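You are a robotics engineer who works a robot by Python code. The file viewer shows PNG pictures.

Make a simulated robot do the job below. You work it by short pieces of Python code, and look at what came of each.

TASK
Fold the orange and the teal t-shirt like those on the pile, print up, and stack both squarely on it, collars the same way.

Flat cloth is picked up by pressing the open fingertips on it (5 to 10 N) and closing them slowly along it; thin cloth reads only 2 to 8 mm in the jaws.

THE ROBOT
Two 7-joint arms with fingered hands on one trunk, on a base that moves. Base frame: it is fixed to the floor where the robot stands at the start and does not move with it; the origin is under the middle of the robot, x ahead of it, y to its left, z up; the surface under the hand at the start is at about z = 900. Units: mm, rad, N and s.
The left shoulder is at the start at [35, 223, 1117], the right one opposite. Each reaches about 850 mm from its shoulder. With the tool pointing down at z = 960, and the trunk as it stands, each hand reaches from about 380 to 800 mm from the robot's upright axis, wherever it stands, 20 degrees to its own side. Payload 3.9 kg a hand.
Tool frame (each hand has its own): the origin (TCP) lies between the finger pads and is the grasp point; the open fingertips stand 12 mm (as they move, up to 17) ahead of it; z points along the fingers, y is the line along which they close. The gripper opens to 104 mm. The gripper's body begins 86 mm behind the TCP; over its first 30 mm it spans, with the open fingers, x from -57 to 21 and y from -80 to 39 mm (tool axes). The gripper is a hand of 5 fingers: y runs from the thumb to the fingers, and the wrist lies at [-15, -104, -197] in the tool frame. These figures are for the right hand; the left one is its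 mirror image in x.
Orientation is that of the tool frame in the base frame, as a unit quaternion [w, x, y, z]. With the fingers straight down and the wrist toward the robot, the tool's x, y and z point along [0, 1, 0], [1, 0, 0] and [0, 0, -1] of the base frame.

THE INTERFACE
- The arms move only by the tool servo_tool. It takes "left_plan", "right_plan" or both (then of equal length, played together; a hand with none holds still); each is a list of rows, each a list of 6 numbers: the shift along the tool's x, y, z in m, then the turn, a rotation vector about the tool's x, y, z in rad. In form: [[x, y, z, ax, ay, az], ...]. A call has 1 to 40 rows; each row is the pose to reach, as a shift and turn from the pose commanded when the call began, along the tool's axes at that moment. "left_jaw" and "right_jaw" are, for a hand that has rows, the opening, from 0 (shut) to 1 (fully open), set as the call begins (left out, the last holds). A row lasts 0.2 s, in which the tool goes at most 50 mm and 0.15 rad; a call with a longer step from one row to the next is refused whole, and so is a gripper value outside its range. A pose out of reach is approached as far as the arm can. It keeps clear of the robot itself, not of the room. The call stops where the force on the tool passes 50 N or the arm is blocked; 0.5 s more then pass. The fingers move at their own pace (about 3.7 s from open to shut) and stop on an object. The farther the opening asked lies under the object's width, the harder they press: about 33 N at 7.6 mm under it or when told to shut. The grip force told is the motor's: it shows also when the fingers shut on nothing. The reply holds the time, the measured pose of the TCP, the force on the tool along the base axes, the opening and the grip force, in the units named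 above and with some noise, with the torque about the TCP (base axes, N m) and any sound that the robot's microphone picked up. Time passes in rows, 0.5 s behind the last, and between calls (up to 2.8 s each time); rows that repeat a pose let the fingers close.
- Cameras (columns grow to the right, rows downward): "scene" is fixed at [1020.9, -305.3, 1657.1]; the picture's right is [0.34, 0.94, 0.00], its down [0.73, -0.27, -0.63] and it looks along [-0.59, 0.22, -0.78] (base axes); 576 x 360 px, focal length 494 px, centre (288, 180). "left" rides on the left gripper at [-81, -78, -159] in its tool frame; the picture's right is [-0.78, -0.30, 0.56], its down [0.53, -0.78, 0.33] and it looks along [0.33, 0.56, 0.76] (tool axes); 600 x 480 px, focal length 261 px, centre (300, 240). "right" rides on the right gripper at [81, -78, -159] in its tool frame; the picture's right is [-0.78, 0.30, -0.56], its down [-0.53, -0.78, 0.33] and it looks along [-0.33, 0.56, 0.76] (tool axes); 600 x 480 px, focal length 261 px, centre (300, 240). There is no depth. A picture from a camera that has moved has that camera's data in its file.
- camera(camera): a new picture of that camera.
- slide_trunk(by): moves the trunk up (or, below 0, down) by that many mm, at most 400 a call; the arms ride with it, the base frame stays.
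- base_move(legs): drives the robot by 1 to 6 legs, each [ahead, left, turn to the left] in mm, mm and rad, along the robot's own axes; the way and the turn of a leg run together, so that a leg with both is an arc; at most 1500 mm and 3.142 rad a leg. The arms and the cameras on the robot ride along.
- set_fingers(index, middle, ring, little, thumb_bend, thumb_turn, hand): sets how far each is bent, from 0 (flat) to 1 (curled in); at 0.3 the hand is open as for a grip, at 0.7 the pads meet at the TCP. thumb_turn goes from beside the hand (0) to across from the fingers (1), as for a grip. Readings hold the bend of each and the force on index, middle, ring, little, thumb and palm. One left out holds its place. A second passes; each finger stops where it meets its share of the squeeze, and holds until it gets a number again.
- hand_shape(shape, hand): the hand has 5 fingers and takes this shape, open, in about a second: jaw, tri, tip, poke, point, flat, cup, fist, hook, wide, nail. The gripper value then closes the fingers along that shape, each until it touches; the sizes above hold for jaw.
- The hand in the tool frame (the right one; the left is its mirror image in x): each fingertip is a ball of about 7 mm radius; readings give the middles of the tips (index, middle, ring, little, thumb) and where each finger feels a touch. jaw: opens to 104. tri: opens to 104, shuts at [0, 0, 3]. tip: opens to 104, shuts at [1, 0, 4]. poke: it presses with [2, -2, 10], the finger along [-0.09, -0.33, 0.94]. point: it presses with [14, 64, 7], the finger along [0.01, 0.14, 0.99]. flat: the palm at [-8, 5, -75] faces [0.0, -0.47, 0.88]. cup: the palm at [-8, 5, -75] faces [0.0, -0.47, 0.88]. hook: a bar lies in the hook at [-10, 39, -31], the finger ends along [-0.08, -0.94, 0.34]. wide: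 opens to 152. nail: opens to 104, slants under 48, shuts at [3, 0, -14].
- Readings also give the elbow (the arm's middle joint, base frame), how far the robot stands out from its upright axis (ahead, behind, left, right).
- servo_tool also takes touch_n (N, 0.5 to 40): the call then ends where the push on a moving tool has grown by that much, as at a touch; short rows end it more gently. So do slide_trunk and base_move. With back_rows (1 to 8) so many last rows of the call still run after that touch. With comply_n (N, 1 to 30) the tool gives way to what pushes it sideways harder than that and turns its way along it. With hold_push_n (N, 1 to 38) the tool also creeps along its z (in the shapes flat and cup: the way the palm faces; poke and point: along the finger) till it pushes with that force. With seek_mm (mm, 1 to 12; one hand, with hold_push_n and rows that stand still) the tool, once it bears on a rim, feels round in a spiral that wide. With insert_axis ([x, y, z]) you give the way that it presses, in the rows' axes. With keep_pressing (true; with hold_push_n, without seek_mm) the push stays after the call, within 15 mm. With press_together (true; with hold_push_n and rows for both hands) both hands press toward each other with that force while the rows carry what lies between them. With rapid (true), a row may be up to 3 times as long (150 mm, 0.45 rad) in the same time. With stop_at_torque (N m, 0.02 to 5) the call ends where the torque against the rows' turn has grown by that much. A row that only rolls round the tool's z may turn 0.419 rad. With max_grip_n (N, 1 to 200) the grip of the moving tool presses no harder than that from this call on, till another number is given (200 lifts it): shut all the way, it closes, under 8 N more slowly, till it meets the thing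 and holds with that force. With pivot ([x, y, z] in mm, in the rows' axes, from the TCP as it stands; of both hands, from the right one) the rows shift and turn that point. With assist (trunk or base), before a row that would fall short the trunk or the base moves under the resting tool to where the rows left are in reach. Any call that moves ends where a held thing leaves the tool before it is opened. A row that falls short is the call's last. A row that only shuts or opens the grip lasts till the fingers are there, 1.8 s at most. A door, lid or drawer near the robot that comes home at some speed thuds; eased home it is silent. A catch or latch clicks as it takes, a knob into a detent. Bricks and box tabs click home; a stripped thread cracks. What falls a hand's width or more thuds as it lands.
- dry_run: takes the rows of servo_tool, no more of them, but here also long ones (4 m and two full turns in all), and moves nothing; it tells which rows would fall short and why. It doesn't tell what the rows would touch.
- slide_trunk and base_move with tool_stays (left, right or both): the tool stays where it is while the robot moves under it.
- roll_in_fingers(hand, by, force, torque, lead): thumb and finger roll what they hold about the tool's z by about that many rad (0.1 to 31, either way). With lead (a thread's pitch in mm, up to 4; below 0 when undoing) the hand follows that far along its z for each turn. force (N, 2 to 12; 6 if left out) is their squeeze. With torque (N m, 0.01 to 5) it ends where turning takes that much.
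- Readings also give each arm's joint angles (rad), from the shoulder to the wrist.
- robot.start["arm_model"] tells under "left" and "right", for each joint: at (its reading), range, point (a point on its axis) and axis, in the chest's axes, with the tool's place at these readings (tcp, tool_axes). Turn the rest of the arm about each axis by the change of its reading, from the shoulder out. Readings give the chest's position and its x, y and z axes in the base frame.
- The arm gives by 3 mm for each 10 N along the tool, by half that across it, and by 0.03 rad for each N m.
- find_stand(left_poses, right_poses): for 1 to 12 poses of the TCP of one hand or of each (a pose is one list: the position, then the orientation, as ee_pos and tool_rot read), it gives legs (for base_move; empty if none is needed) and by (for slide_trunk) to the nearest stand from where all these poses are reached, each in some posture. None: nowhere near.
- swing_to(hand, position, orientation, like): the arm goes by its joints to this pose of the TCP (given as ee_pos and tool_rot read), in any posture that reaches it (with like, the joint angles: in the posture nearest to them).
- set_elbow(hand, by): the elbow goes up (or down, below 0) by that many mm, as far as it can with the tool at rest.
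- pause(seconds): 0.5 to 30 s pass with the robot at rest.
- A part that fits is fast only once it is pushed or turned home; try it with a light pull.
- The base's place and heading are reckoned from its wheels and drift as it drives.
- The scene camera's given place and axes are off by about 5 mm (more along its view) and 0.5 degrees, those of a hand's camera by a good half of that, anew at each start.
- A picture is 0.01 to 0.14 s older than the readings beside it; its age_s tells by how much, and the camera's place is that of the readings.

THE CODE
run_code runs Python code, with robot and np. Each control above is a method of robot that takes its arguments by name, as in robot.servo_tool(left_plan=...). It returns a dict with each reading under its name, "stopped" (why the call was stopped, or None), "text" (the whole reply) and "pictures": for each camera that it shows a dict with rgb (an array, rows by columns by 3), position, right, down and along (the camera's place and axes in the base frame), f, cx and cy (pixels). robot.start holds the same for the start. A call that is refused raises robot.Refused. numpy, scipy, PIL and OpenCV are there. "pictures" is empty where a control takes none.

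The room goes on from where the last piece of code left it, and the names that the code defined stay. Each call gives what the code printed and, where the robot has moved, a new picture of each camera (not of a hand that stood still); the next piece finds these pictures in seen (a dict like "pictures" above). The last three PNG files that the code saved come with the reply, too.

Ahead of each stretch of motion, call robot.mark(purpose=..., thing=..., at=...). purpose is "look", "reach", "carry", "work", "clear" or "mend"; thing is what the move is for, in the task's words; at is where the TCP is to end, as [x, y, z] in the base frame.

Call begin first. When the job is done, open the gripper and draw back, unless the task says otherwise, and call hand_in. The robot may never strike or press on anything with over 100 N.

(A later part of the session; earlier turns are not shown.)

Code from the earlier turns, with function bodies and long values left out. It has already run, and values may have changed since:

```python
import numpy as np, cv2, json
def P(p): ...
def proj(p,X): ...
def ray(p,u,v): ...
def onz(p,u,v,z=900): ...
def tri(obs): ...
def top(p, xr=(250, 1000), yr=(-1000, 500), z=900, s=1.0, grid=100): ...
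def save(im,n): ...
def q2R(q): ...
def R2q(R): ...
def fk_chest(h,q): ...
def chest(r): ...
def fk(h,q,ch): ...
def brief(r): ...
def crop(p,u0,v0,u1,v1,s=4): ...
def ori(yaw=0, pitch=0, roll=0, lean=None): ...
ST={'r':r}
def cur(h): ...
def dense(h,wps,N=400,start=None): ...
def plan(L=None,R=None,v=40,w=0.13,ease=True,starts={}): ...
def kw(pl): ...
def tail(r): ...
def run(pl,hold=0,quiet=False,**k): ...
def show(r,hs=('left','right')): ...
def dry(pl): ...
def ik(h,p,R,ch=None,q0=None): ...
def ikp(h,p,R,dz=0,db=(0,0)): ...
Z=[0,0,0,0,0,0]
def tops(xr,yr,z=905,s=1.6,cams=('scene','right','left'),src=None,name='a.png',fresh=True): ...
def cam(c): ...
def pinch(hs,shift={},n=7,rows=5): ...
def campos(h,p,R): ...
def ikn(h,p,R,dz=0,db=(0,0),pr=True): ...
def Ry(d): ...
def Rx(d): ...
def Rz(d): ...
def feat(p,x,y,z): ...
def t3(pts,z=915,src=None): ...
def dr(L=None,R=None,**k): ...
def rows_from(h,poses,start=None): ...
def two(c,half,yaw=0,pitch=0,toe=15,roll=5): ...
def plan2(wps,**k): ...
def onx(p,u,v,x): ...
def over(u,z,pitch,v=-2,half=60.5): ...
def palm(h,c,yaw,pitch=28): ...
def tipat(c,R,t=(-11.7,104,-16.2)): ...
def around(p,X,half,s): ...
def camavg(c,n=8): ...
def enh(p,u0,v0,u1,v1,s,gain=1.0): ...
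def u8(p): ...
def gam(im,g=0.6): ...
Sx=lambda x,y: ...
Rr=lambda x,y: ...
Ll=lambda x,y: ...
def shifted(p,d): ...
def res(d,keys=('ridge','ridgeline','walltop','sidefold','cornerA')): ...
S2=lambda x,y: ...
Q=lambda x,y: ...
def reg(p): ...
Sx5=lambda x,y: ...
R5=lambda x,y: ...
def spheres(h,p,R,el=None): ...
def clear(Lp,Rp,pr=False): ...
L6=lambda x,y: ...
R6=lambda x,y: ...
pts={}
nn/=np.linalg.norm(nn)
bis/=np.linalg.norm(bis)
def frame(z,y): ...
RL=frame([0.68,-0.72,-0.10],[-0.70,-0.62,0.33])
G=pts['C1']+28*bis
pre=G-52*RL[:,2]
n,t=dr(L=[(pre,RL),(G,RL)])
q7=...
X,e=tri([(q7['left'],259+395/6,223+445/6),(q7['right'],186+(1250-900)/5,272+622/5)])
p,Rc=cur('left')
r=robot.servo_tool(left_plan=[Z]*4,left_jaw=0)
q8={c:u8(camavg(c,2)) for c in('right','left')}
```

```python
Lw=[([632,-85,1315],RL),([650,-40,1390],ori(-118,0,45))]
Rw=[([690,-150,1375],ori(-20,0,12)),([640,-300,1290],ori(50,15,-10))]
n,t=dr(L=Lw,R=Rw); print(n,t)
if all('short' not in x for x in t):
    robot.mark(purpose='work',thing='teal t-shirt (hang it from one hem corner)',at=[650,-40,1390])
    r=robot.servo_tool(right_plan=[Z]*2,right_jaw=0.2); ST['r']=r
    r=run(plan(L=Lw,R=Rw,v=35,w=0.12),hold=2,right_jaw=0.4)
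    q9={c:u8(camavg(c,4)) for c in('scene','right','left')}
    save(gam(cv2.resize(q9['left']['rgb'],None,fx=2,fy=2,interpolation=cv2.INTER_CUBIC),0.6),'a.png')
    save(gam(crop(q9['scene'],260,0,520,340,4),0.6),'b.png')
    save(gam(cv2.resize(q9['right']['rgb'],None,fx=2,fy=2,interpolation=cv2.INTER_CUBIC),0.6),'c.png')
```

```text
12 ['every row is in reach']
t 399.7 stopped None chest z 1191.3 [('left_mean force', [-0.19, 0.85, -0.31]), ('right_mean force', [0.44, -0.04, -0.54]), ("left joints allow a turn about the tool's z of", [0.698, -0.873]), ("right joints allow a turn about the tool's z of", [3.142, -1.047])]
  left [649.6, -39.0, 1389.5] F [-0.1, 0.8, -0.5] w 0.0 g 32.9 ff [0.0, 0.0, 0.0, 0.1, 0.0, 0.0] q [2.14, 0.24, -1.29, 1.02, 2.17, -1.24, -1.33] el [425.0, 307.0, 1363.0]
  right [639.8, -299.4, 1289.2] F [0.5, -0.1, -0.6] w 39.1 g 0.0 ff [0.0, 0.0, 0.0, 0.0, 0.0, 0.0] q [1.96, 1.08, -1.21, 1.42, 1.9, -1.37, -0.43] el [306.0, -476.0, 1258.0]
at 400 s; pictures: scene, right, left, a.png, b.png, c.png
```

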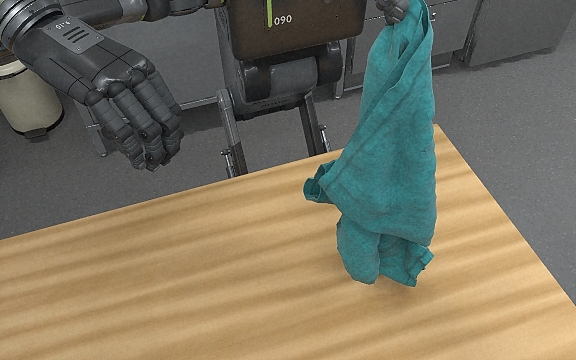

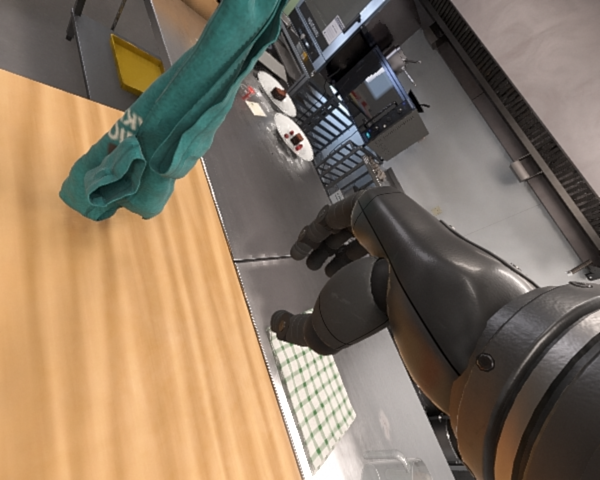

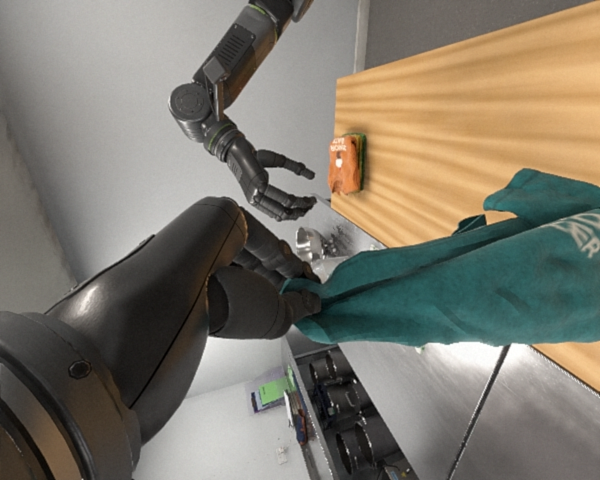

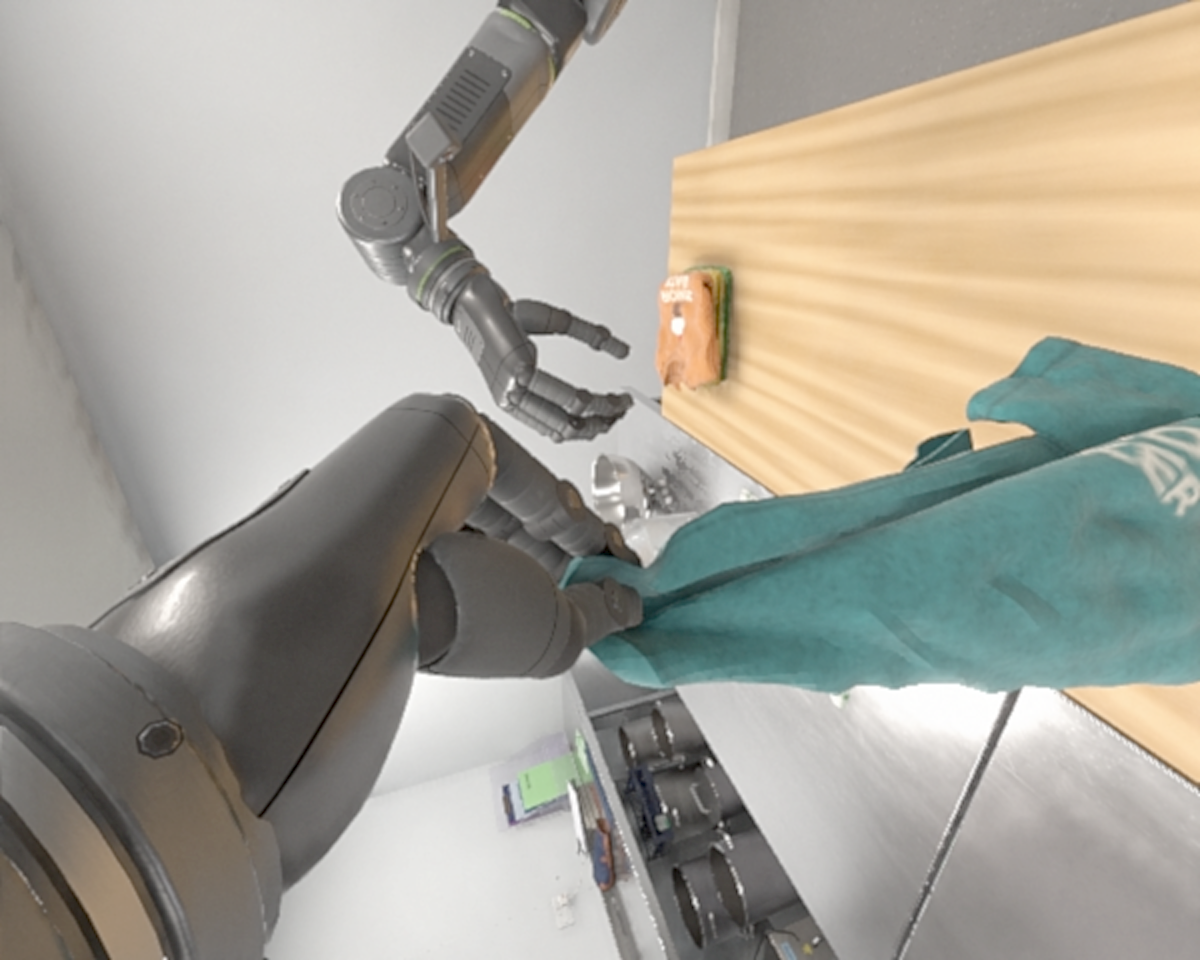

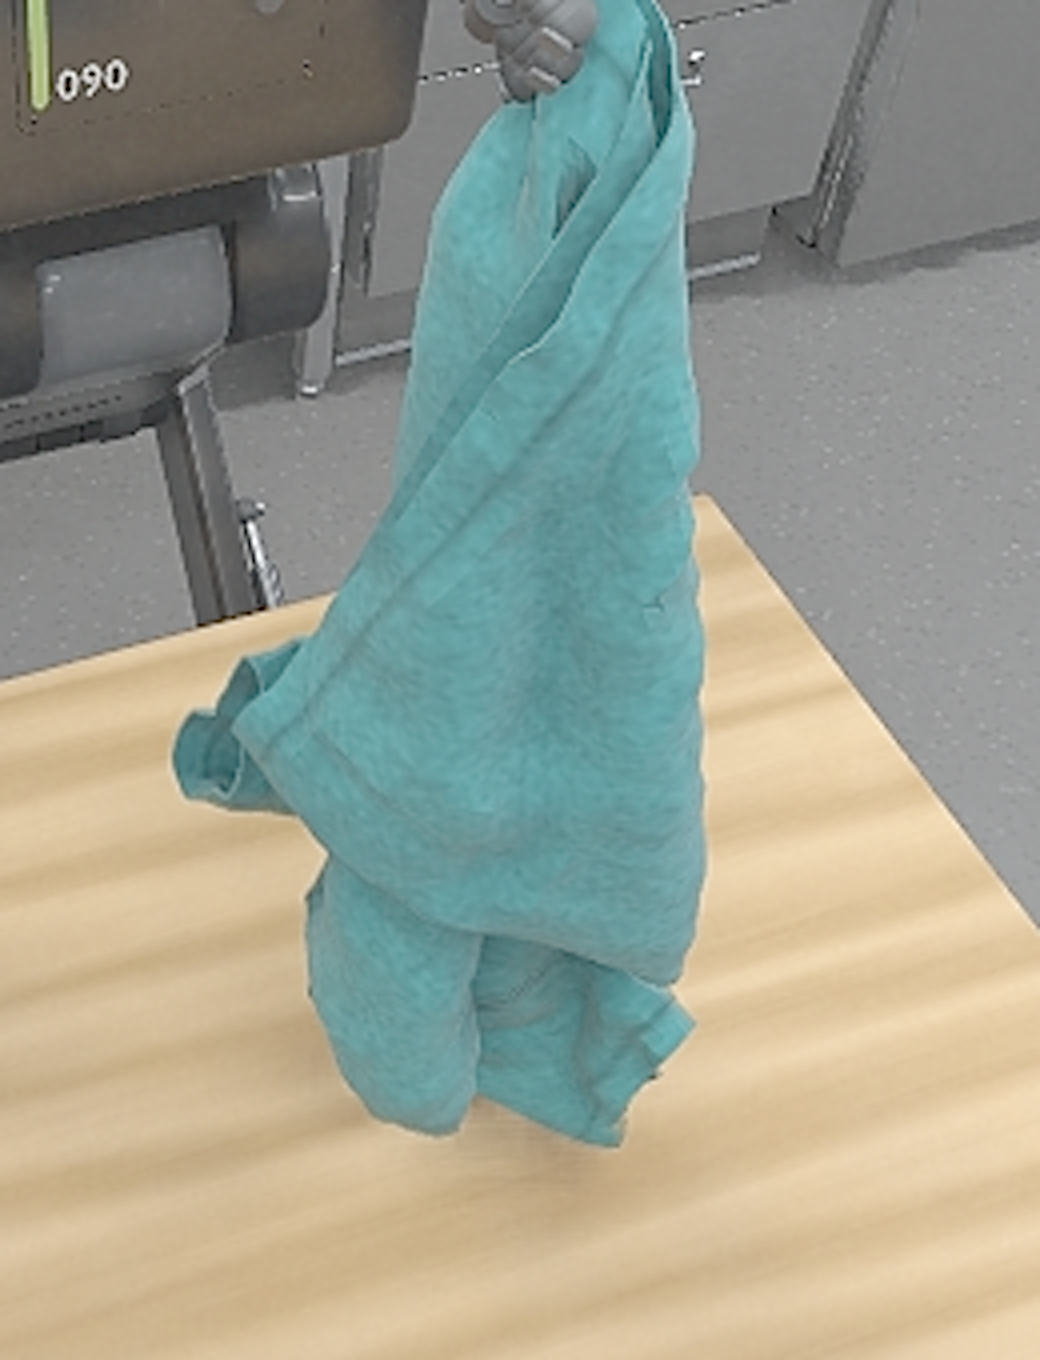

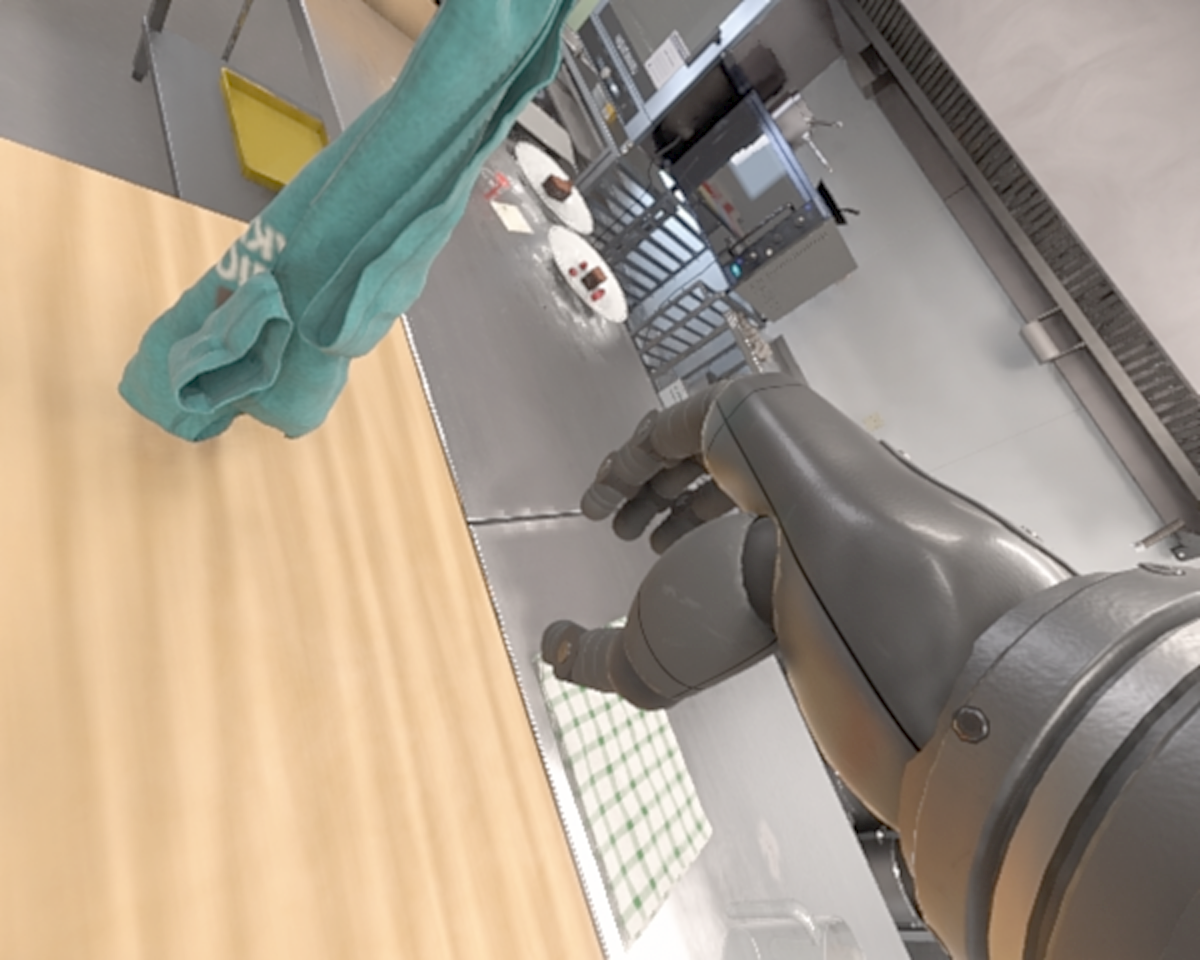

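```python
q9={c:camavg(c,10) for c in('scene','right','left')}
save(np.hstack([enh(q9['right'],125,105,215,195,7),enh(q9['scene'],295,140,385,230,7),enh(q9['left'],435,180,525,270,7)]),'a.png')
save(gam(crop(u8(q9['right']),110,90,230,210,9),0.55),'b.png')
```

```text
at 400 s; pictures: a.png, b.png
```

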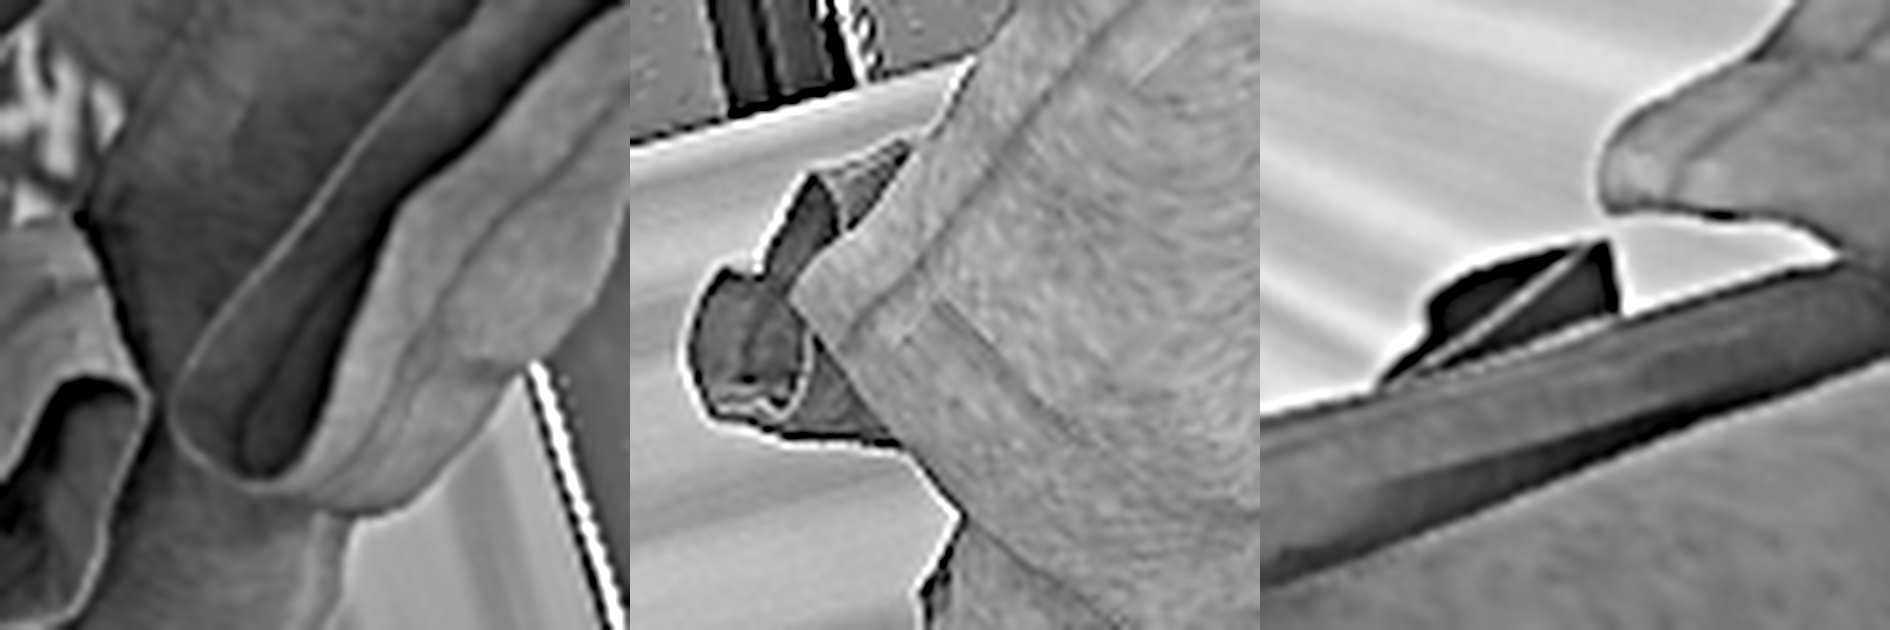

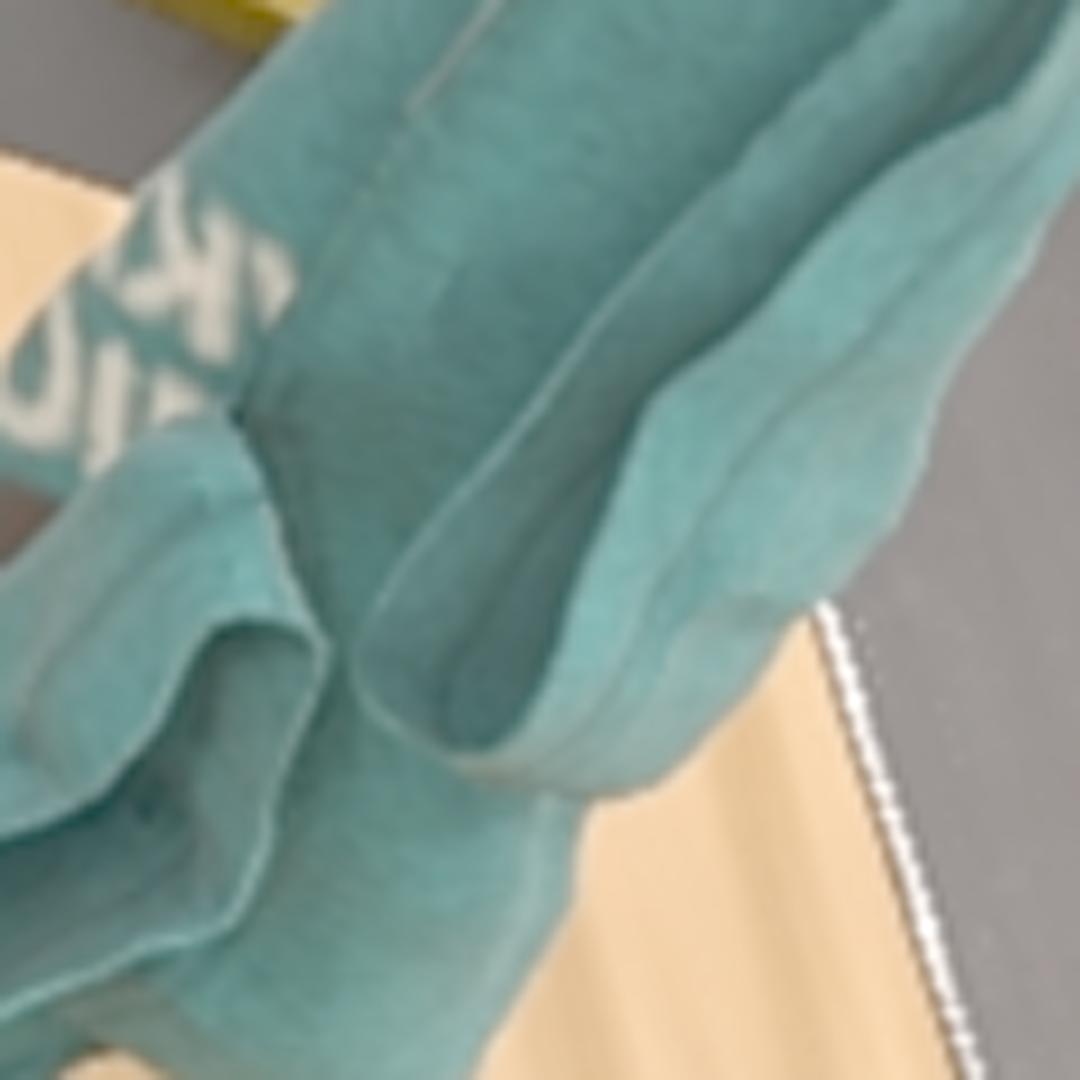

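```python
R9=lambda x,y:(q9['right'],125+x/7,105+y/7); L9=lambda x,y:(q9['left'],435+(x-1260)/7,180+y/7); S9=lambda x,y:(reg(q9['scene']),295+(x-630)/7,140+y/7)
for n,o in dict(RL=[R9(205,465),L9(1605,243)],RS=[R9(205,465),S9(793,295)],all=[R9(205,465),L9(1605,243),S9(793,295)],
   bulge=[R9(400,210),S9(980,50)],bulgeL=[R9(400,210),L9(1435,300)],side=[R9(345,512),S9(960,515)],side2=[R9(345,512),S9(900,445)],
   cuff=[R9(150,400),S9(790,405)],cuffL=[R9(150,400),L9(1605,190)]).items():
    X,e=tri(o); print(n,X.round(),e,round(np.linalg.norm(X-cur('left')[0])))
```

```text
RL [ 643.  -96. 1142.] [[-0.9, -0.1], [-0.5, 0.7]] 254
RS [ 639. -109. 1149.] [[1.2, 4.8], [2.8, -3.2]] 250
all [ 641. -103. 1142.] [[-1.6, 4.0], [-5.4, -3.0], [7.3, -0.3]] 256
bulge [ 648.  -86. 1207.] [[-0.5, -3.2], [-1.6, 2.1]] 188
bulgeL [ 646.  -83. 1198.] [[-6.4, -0.6], [-4.6, 5.0]] 196
side [ 681.  -91. 1123.] [[0.9, 3.7], [2.6, -2.9]] 273
side2 [ 672. -101. 1137.] [[0.7, 3.1], [2.1, -2.3]] 261
cuff [ 643. -101. 1134.] [[5.0, 16.2], [9.1, -11.4]] 263
cuffL [ 631.  -92. 1151.] [[-0.6, -0.1], [-0.3, 0.5]] 245
at 400 s; pictures: none, as the robot has not moved
```

```python
print('armpit',tri([R9(82,215),L9(1838,260)]))
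print('inner hem edge',tri([R9(300,230),L9(1500,310)]))
RR=frame([0.62,0.78,0.05],[-0.76,0.62,-0.15]); print(RR.round(2))
G2=np.array([655,-78,1163.])
print(clear(cur('left'),(G2,RR),pr=True))
pre=G2-68*RR[:,2]
Rw=[([610,-220,1215],ori(105,5,-55)),(pre,RR)]
n,t=dr(R=Rw+[(G2,RR)]); print(n,t)
if all('short' not in x for x in t):
    robot.mark(purpose='reach',thing='teal t-shirt (second hem corner)',at=G2.tolist())
    r=run(plan(R=Rw,v=35),right_jaw=0.38)
    q10={c:u8(camavg(c,4)) for c in('scene','right','left')}
    save(np.hstack([gam(around(q10['right'],G2,100,4.5),0.55),gam(around(q10['left'],G2,75,6),0.55)]),'a.png')
    save(gam(around(reg(q10['scene']),G2,75,6),0.55),'b.png')
```

```text
armpit (array([ 628.78529935,  -54.88254595, 1151.41747712]), [[1.0, 0.1], [0.8, -0.9]])
inner hem edge (array([ 642.988689  ,  -79.02863457, 1185.29202355]), [[-1.0, -0.1], [-0.6, 0.8]])
[[ 0.15 -0.77  0.62]
 [-0.06  0.62  0.78]
 [-0.99 -0.15  0.05]]
left [650.0, -39.0, 1390.0] err 0.0 margin 0.56 [ 2.01  0.16 -0.98  1.    1.87 -1.38 -1.26] el [ 447.  286. 1330.] wr [ 584.  115. 1539.]
right [655.0, -78.0, 1163.0] err 0.0 margin 0.44 [ 0.83  0.47 -0.2   1.58  1.99 -1.4  -2.57] el [ 373. -342. 1001.] wr [ 610. -296. 1184.]
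([171.0, 3.0, 4.0], 0, np.float64(0.56), 0, np.float64(0.44))
18 ['every row is in reach']
t 404.1 stopped None chest z 1190.5 [("right joints allow a turn about the tool's z of", [3.142, -0.873])]
  right [612.3, -132.0, 1159.3] F [0.7, -0.2, -0.5] w 39.0 g 0.1 ff [0.1, 0.1, 0.1, 0.1, 0.0, 0.0] q [0.94, 1.01, -0.68, 1.7, 2.6, -1.1, -2.89] el [304.0, -467.0, 1089.0]
crop origin 156 202 scale 4.5
crop origin 406 158 scale 6
crop origin 273 99 scale 6
at 404 s; pictures: scene, right, a.png, b.png
```

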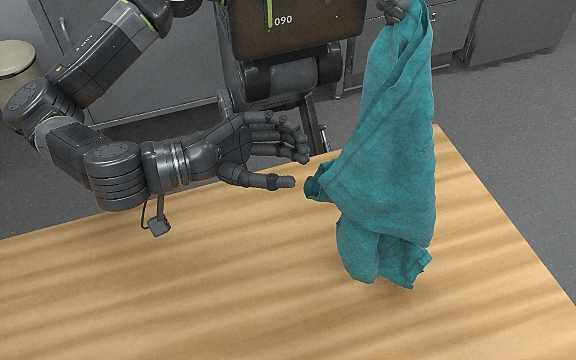

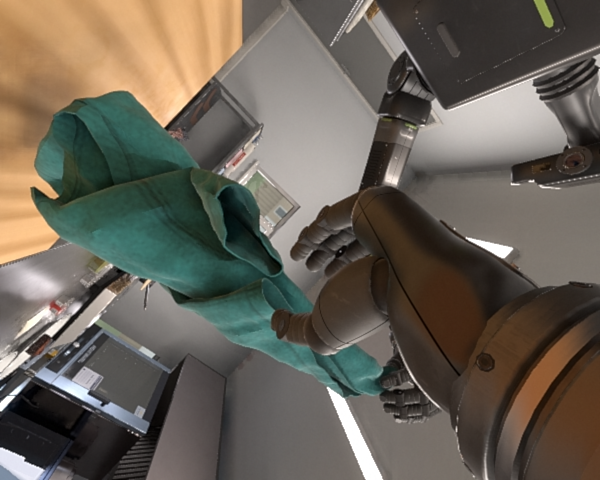

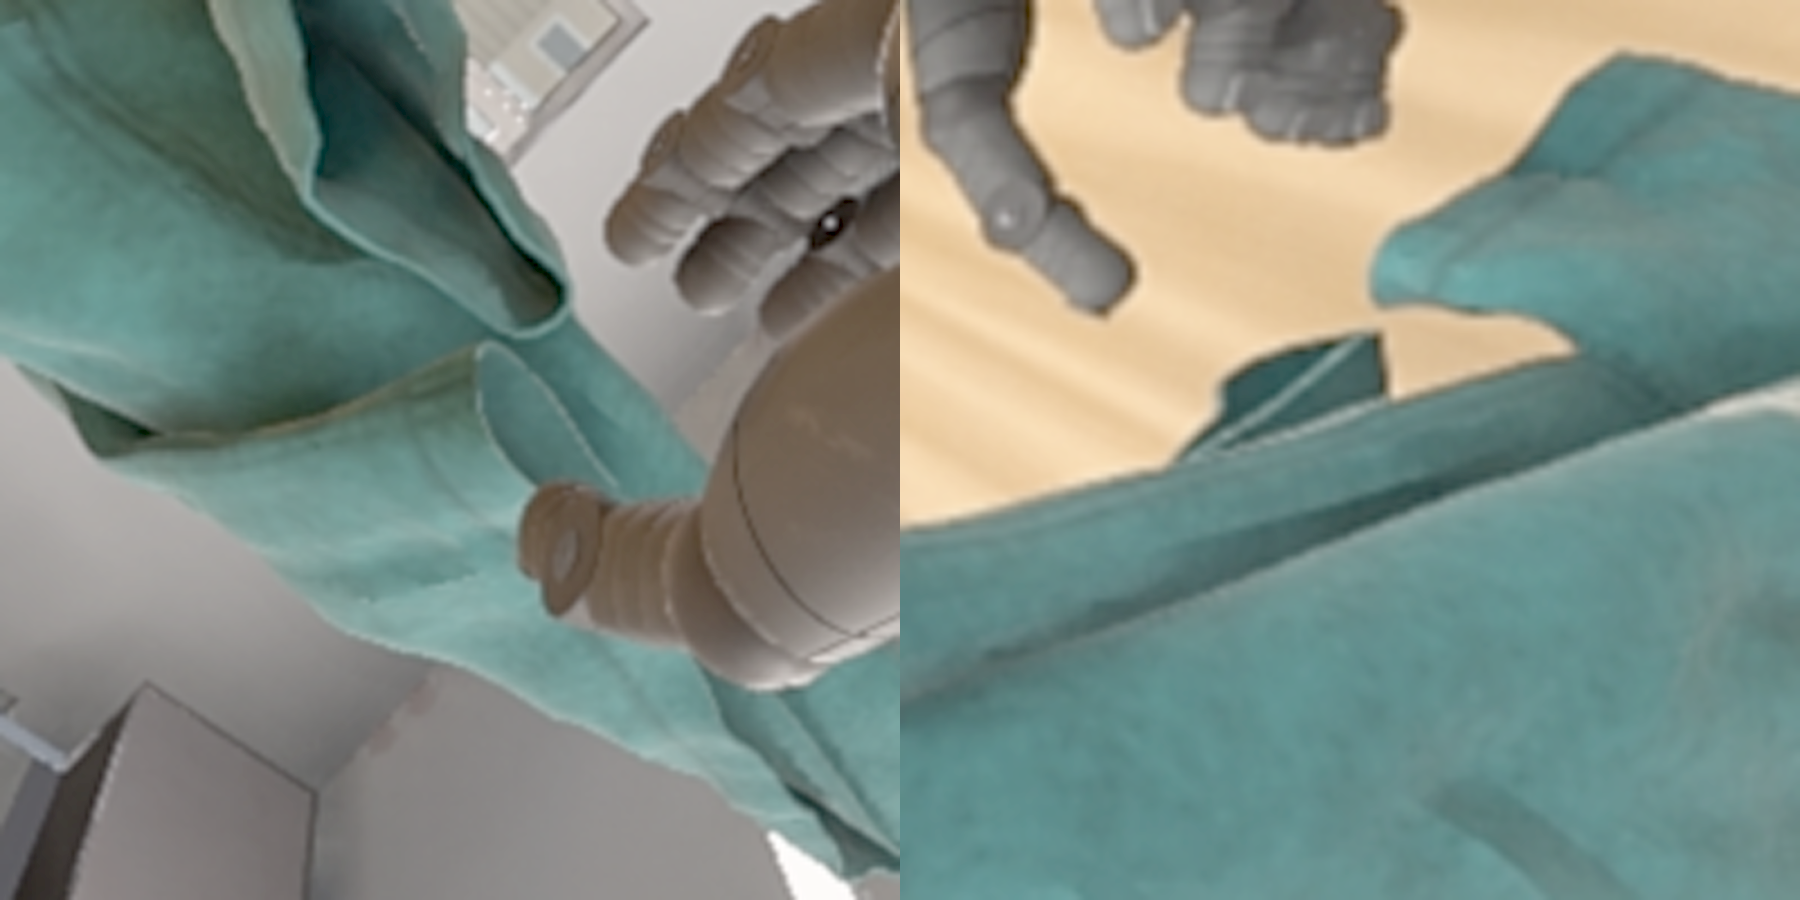

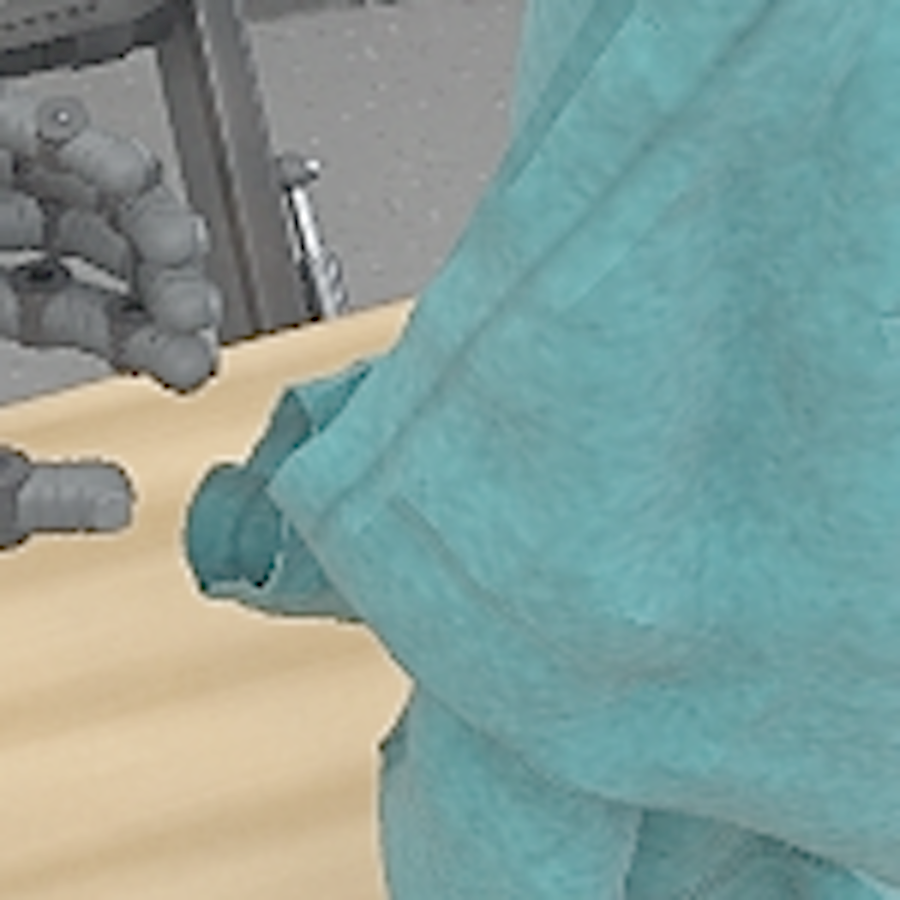

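```python
Ra=lambda x,y:(q10['right'],156+x/4.5,202+y/4.5); La=lambda x,y:(q10['left'],406+(x-900)/6,158+y/6)
p,Rc=cur('right')
for n,o in dict(tip=[Ra(490,343),La(1378,335)],tip9=[Ra(490,343),R9(190,445)],cuff=[Ra(555,318),La(1372,275)],cuff9=[Ra(555,318),R9(148,395)],cuffnear=[Ra(470,160),La(1515,170)],cuffnear9=[Ra(470,160),R9(60,382)],
   inner=[Ra(615,480),La(1250,425)],inner9=[Ra(615,480),R9(270,270)],outer=[Ra(520,480),R9(340,370)],side=[Ra(105,455),R9(345,512)],side2=[Ra(330,405),R9(270,495)]).items():
    X,e=tri(o); print(n,X.round(),e,'tool@G2',(RR.T@(X-G2)).round())
```

```text
tip [ 634.  -86. 1152.] [[-0.6, 3.3], [2.4, -2.0]] tool@G2 [  8.  13. -20.]
tip9 [ 633.  -98. 1149.] [[-2.1, 5.1], [-4.4, -1.0]] tool@G2 [ 12.   7. -30.]
cuff [ 621.  -86. 1158.] [[-0.8, 3.3], [2.2, -2.2]] tool@G2 [  0.  21. -28.]
cuff9 [ 623.  -96. 1156.] [[-2.5, 6.1], [-5.7, -1.2]] tool@G2 [  3.  15. -34.]
cuffnear [ 607.  -92. 1121.] [[-0.7, 1.4], [0.8, -1.1]] tool@G2 [ 35.  34. -43.]
cuffnear9 [ 618.  -74. 1128.] [[-4.3, 10.9], [-10.5, -1.3]] tool@G2 [ 29.  36. -22.]
inner [ 641.  -71. 1199.] [[0.1, 2.0], [1.9, -1.0]] tool@G2 [-38.  10.  -1.]
inner9 [ 635.  -92. 1188.] [[-0.1, 0.3], [-0.3, -0.1]] tool@G2 [-27.   3. -22.]
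outer [ 649.  -95. 1173.] [[-1.4, 3.9], [-3.2, -1.1]] tool@G2 [-10.  -8. -16.]
side [ 694.  -76. 1111.] [[2.6, -4.7], [3.1, 1.2]] tool@G2 [ 58. -21.  24.]
side2 [ 659.  -93. 1134.] [[-0.3, 0.8], [-0.6, -0.2]] tool@G2 [ 30.  -8. -11.]
at 404 s; pictures: none, as the robot has not moved
```

```python
ft=np.array(ST['r']['right_fingertips']); W=p+ft@Rc.T
Sa=lambda x,y:(reg(q10['scene']),273+x/6,99+y/6)
obs=dict(right=Ra(552,520),left=La(1103,275),scene=Sa(108,497))
off={}
for c,(pc,u,v) in obs.items():
    off[c]=proj(pc,W[4])[0]-[u,v]; print(c,off[c].round(1))
print('index in right', (proj(q10['right'],W[0])[0]-[156,202])*4.5,'middle',(proj(q10['right'],W[1])[0]-[156,202])*4.5)
print('tips in scene',((proj(obs['scene'][0],W)[0]-off['scene']-[273,99])*6).round())
print('tips in left',((proj(obs['left'][0],W)[0]-off['left']-[406,158])*6+[900,0]).round())
def co(c,o): return (o[0],o[1]+off[c][0],o[2]+off[c][1])
for n,o in dict(tip=[co('right',Ra(490,343)),co('left',La(1378,335)),co('scene',Sa(270,490))],tipRL=[co('right',Ra(490,343)),co('left',La(1378,335))],tipRS=[co('right',Ra(490,343)),co('scene',Sa(270,490))],
   cuff=[co('right',Ra(555,318)),co('left',La(1372,275))],inner=[co('right',Ra(615,480)),co('left',La(1250,425))],outer=[co('right',Ra(520,480)),co('scene',Sa(385,365))]).items():
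    X,e=tri(o); print(n,X.round(),e,'tool@G2',(RR.T@(X-G2)).round())
```

```text
right [2.6 6.9]
left [-2.4 -4. ]
scene [ 2.3 -3.9]
index in right [639.95164526 242.06468281] middle [715.93260735 288.85369971]
tips in scene [[185. 367.]
 [187. 305.]
 [175. 240.]
 [125. 175.]
 [108. 497.]]
tips in left [[1344.  111.]
 [1286.  101.]
 [1218.   79.]
 [1139.   19.]
 [1103.  275.]]
tip [ 633. -103. 1147.] [[-5.7, -1.2], [-5.2, -3.5], [3.3, -1.3]] tool@G2 [ 14.   4. -34.]
tipRL [ 633.  -90. 1155.] [[0.1, -0.7], [-0.5, 0.4]] tool@G2 [  5.  11. -24.]
tipRS [ 631. -108. 1148.] [[-2.9, 0.6], [-0.5, -1.7]] tool@G2 [ 13.   2. -39.]
cuff [ 621.  -90. 1161.] [[0.2, -0.7], [-0.5, 0.4]] tool@G2 [ -2.  19. -31.]
inner [ 640.  -77. 1201.] [[-0.1, -1.7], [-1.6, 0.7]] tool@G2 [-39.   6.  -6.]
outer [ 647.  -87. 1185.] [[6.7, -1.4], [1.5, 4.7]] tool@G2 [-23.  -3. -11.]
at 404 s; pictures: none, as the robot has not moved
```

```python
G3=G2+RR@np.array([-14,1,1.]); print(G3.round())
robot.mark(purpose='reach',thing='teal t-shirt (second hem corner)',at=G3.round().tolist())
r=run(plan(R=[(G3-42*RR[:,2],RR),(G3,RR)],v=18))
q11={c:u8(camavg(c,3)) for c in('scene','right','left')}
save(np.hstack([gam(around(q11['right'],G2,75,6),0.55),gam(around(q11['left'],G2,75,6),0.55)]),'a.png')
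save(gam(around(reg(q11['scene']),G2,75,6),0.55),'b.png')
```

```text
[ 653.  -76. 1177.]
t 405.7 stopped None chest z 1190.2 [("right joints allow a turn about the tool's z of", [2.967, -4.189])]
  right [653.0, -75.5, 1176.4] F [0.4, -0.2, 0.0] w 39.0 g 0.0 ff [0.1, 0.0, 0.0, 0.1, 0.0, 0.1] q [0.98, 0.71, -0.55, 1.6, 2.29, -1.16, -2.68] el [365.0, -403.0, 1055.0]
crop origin 207 205 scale 6
crop origin 406 157 scale 6
crop origin 273 99 scale 6
at 407 s; pictures: scene, right, a.png, b.png
```

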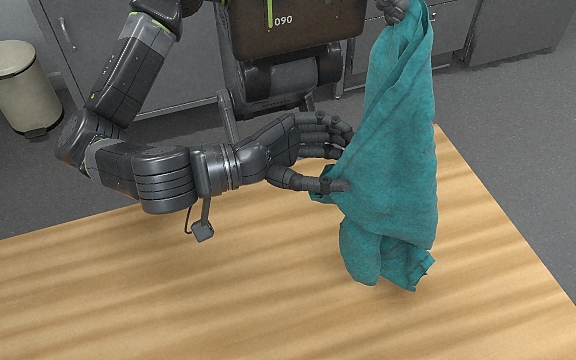

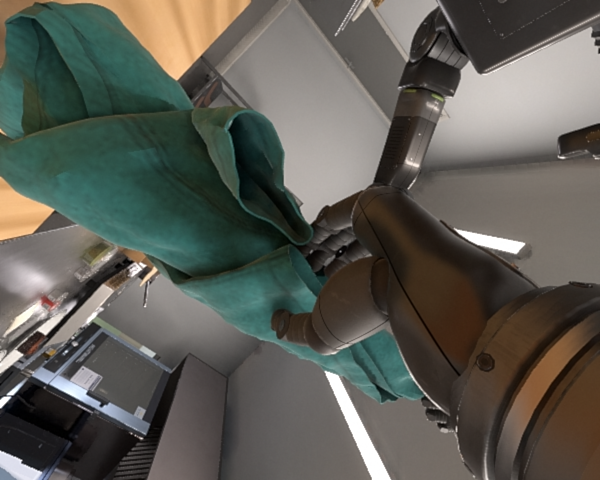

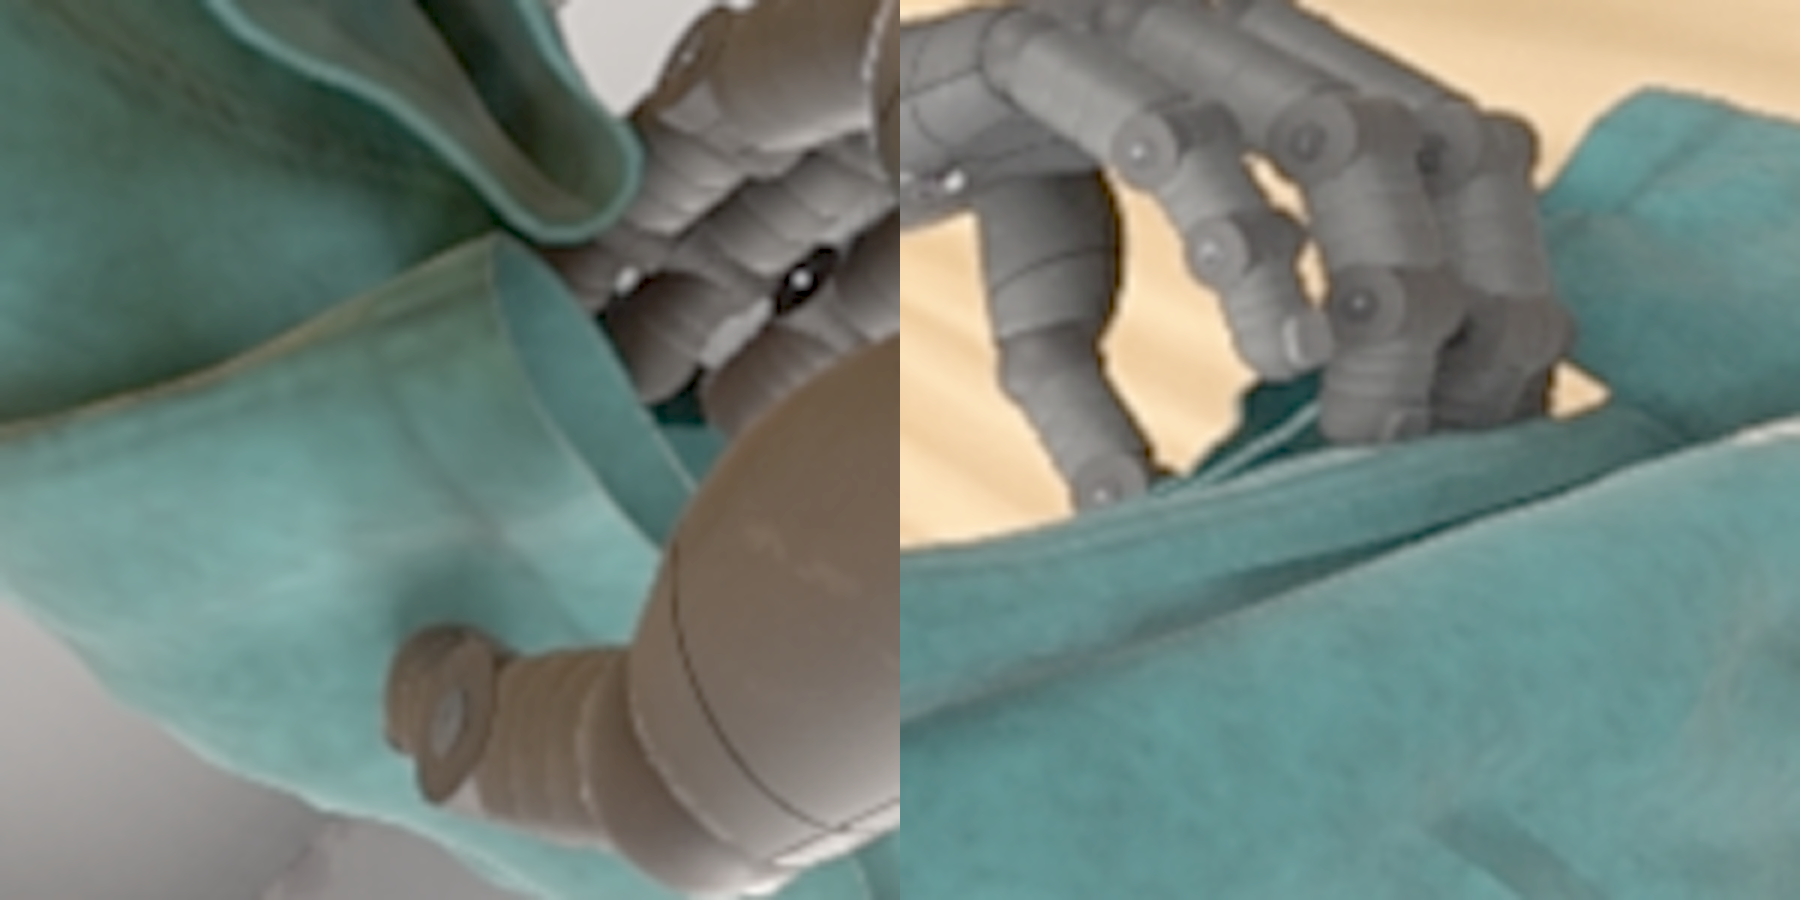

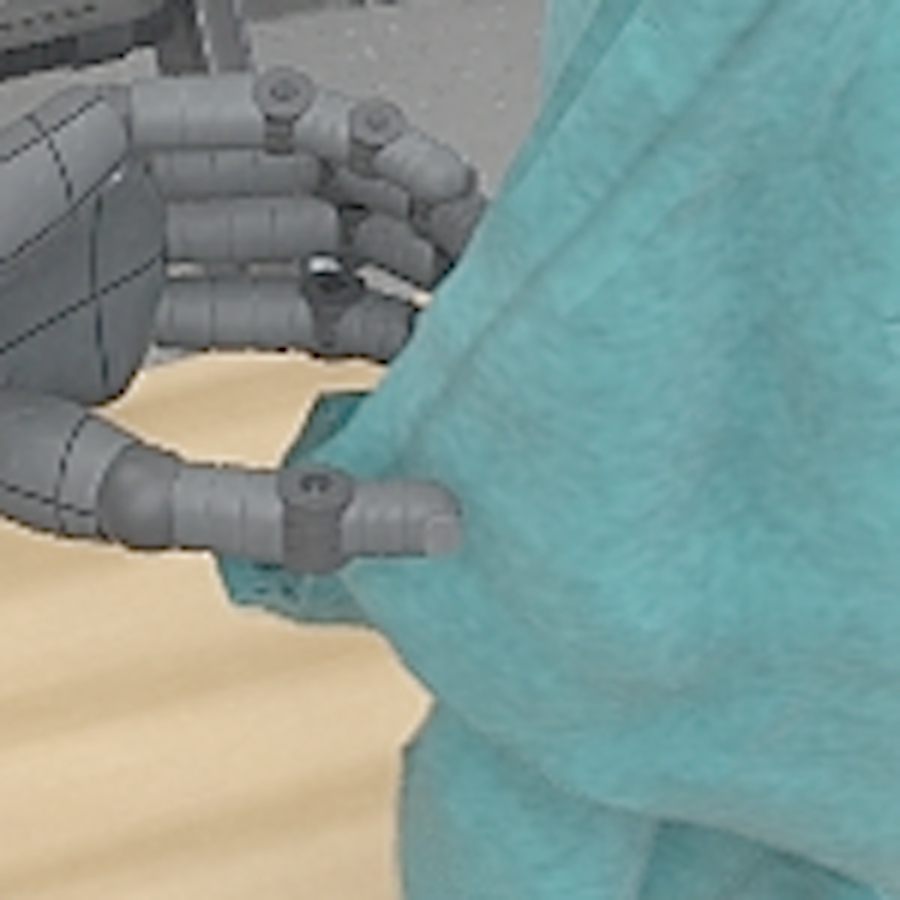

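```python
G4=G3+RR@np.array([3,-1,-6.])
r=run(plan(R=[(G4,RR)],v=2.5,ease=False),hold=5,right_jaw=0)
def hem(c,half,yaw=100,pitch=5,roll=35):
    c=np.array(c,float); return (c+[0,half,0],ori(-yaw,pitch,roll)),(c-[0,half,0],ori(yaw,pitch,-roll))
Lf,Rf=hem([620,-50,1365],118)
Lw=[([640,5,1385],ori(-112,2,42)),Lf]
Rw=[([640,-140,1235],ori(120,0,-65)),Rf]
pl=plan(L=Lw,R=Rw,v=35,w=0.12)
print([round(np.linalg.norm(a[0]-b[0])) for a,b in zip(pl['left'],pl['right'])])
n,t=dr(L=Lw,R=Rw); print(n,t)
if all('short' not in x for x in t) and r['right_gripper_force']>10:
    robot.mark(purpose='work',thing='teal t-shirt (spread it by its hem corners)',at=Rf[0].tolist())
    r=run(pl,hold=2)
    q12={c:u8(camavg(c,3)) for c in('scene','right','left')}
    save(gam(np.hstack([cv2.resize(q12[c]['rgb'],None,fx=1.6,fy=1.6,interpolation=cv2.INTER_CUBIC) for c in('right','left')]),0.6),'a.png')
    save(gam(crop(q12['scene'],200,0,576,340,3),0.6),'b.png')
```

```text
t 409.0 stopped None chest z 1190.2 [('left_mean force', [-0.38, 0.87, -0.5]), ('right_mean force', [0.64, -0.14, -0.39]), ("right joints allow a turn about the tool's z of", [2.967, -4.189])]
  right [650.0, -81.3, 1173.3] F [0.5, -0.1, -0.4] w 0.0 g 33.2 ff [0.1, 0.1, 0.0, 0.0, 0.0, 0.0] q [0.96, 0.73, -0.54, 1.61, 2.3, -1.16, -2.68] el [360.0, -407.0, 1053.0]
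[220, 217, 215, 212, 210, 209, 208, 208, 211, 218, 229, 236]
11 ['every row is in reach']
t 412.4 stopped None chest z 1190.4 [('left_mean force', [-0.45, -1.57, 0.03]), ('right_mean force', [0.32, 2.53, -1.01]), ("left joints allow a turn about the tool's z of", [1.222, -4.014]), ("right joints allow a turn about the tool's z of", [4.363, -1.745])]
  left [620.3, 67.5, 1364.7] F [-0.4, -1.6, -0.1] w 0.0 g 33.0 ff [0.0, 0.0, 0.0, 0.0, 0.0, 0.0] q [2.19, 0.55, -1.36, 1.35, 2.14, -1.23, -0.92] el [391.0, 403.0, 1354.0]
  right [618.1, -168.1, 1364.9] F [0.1, 2.4, -0.6] w 0.0 g 33.0 ff [0.1, 0.0, 0.1, 0.0, 0.0, 0.0] q [1.94, 0.74, -0.91, 1.32, 1.99, -1.59, -1.06] el [383.0, -405.0, 1285.0]
at 414 s; pictures: scene, right, left, a.png, b.png
```

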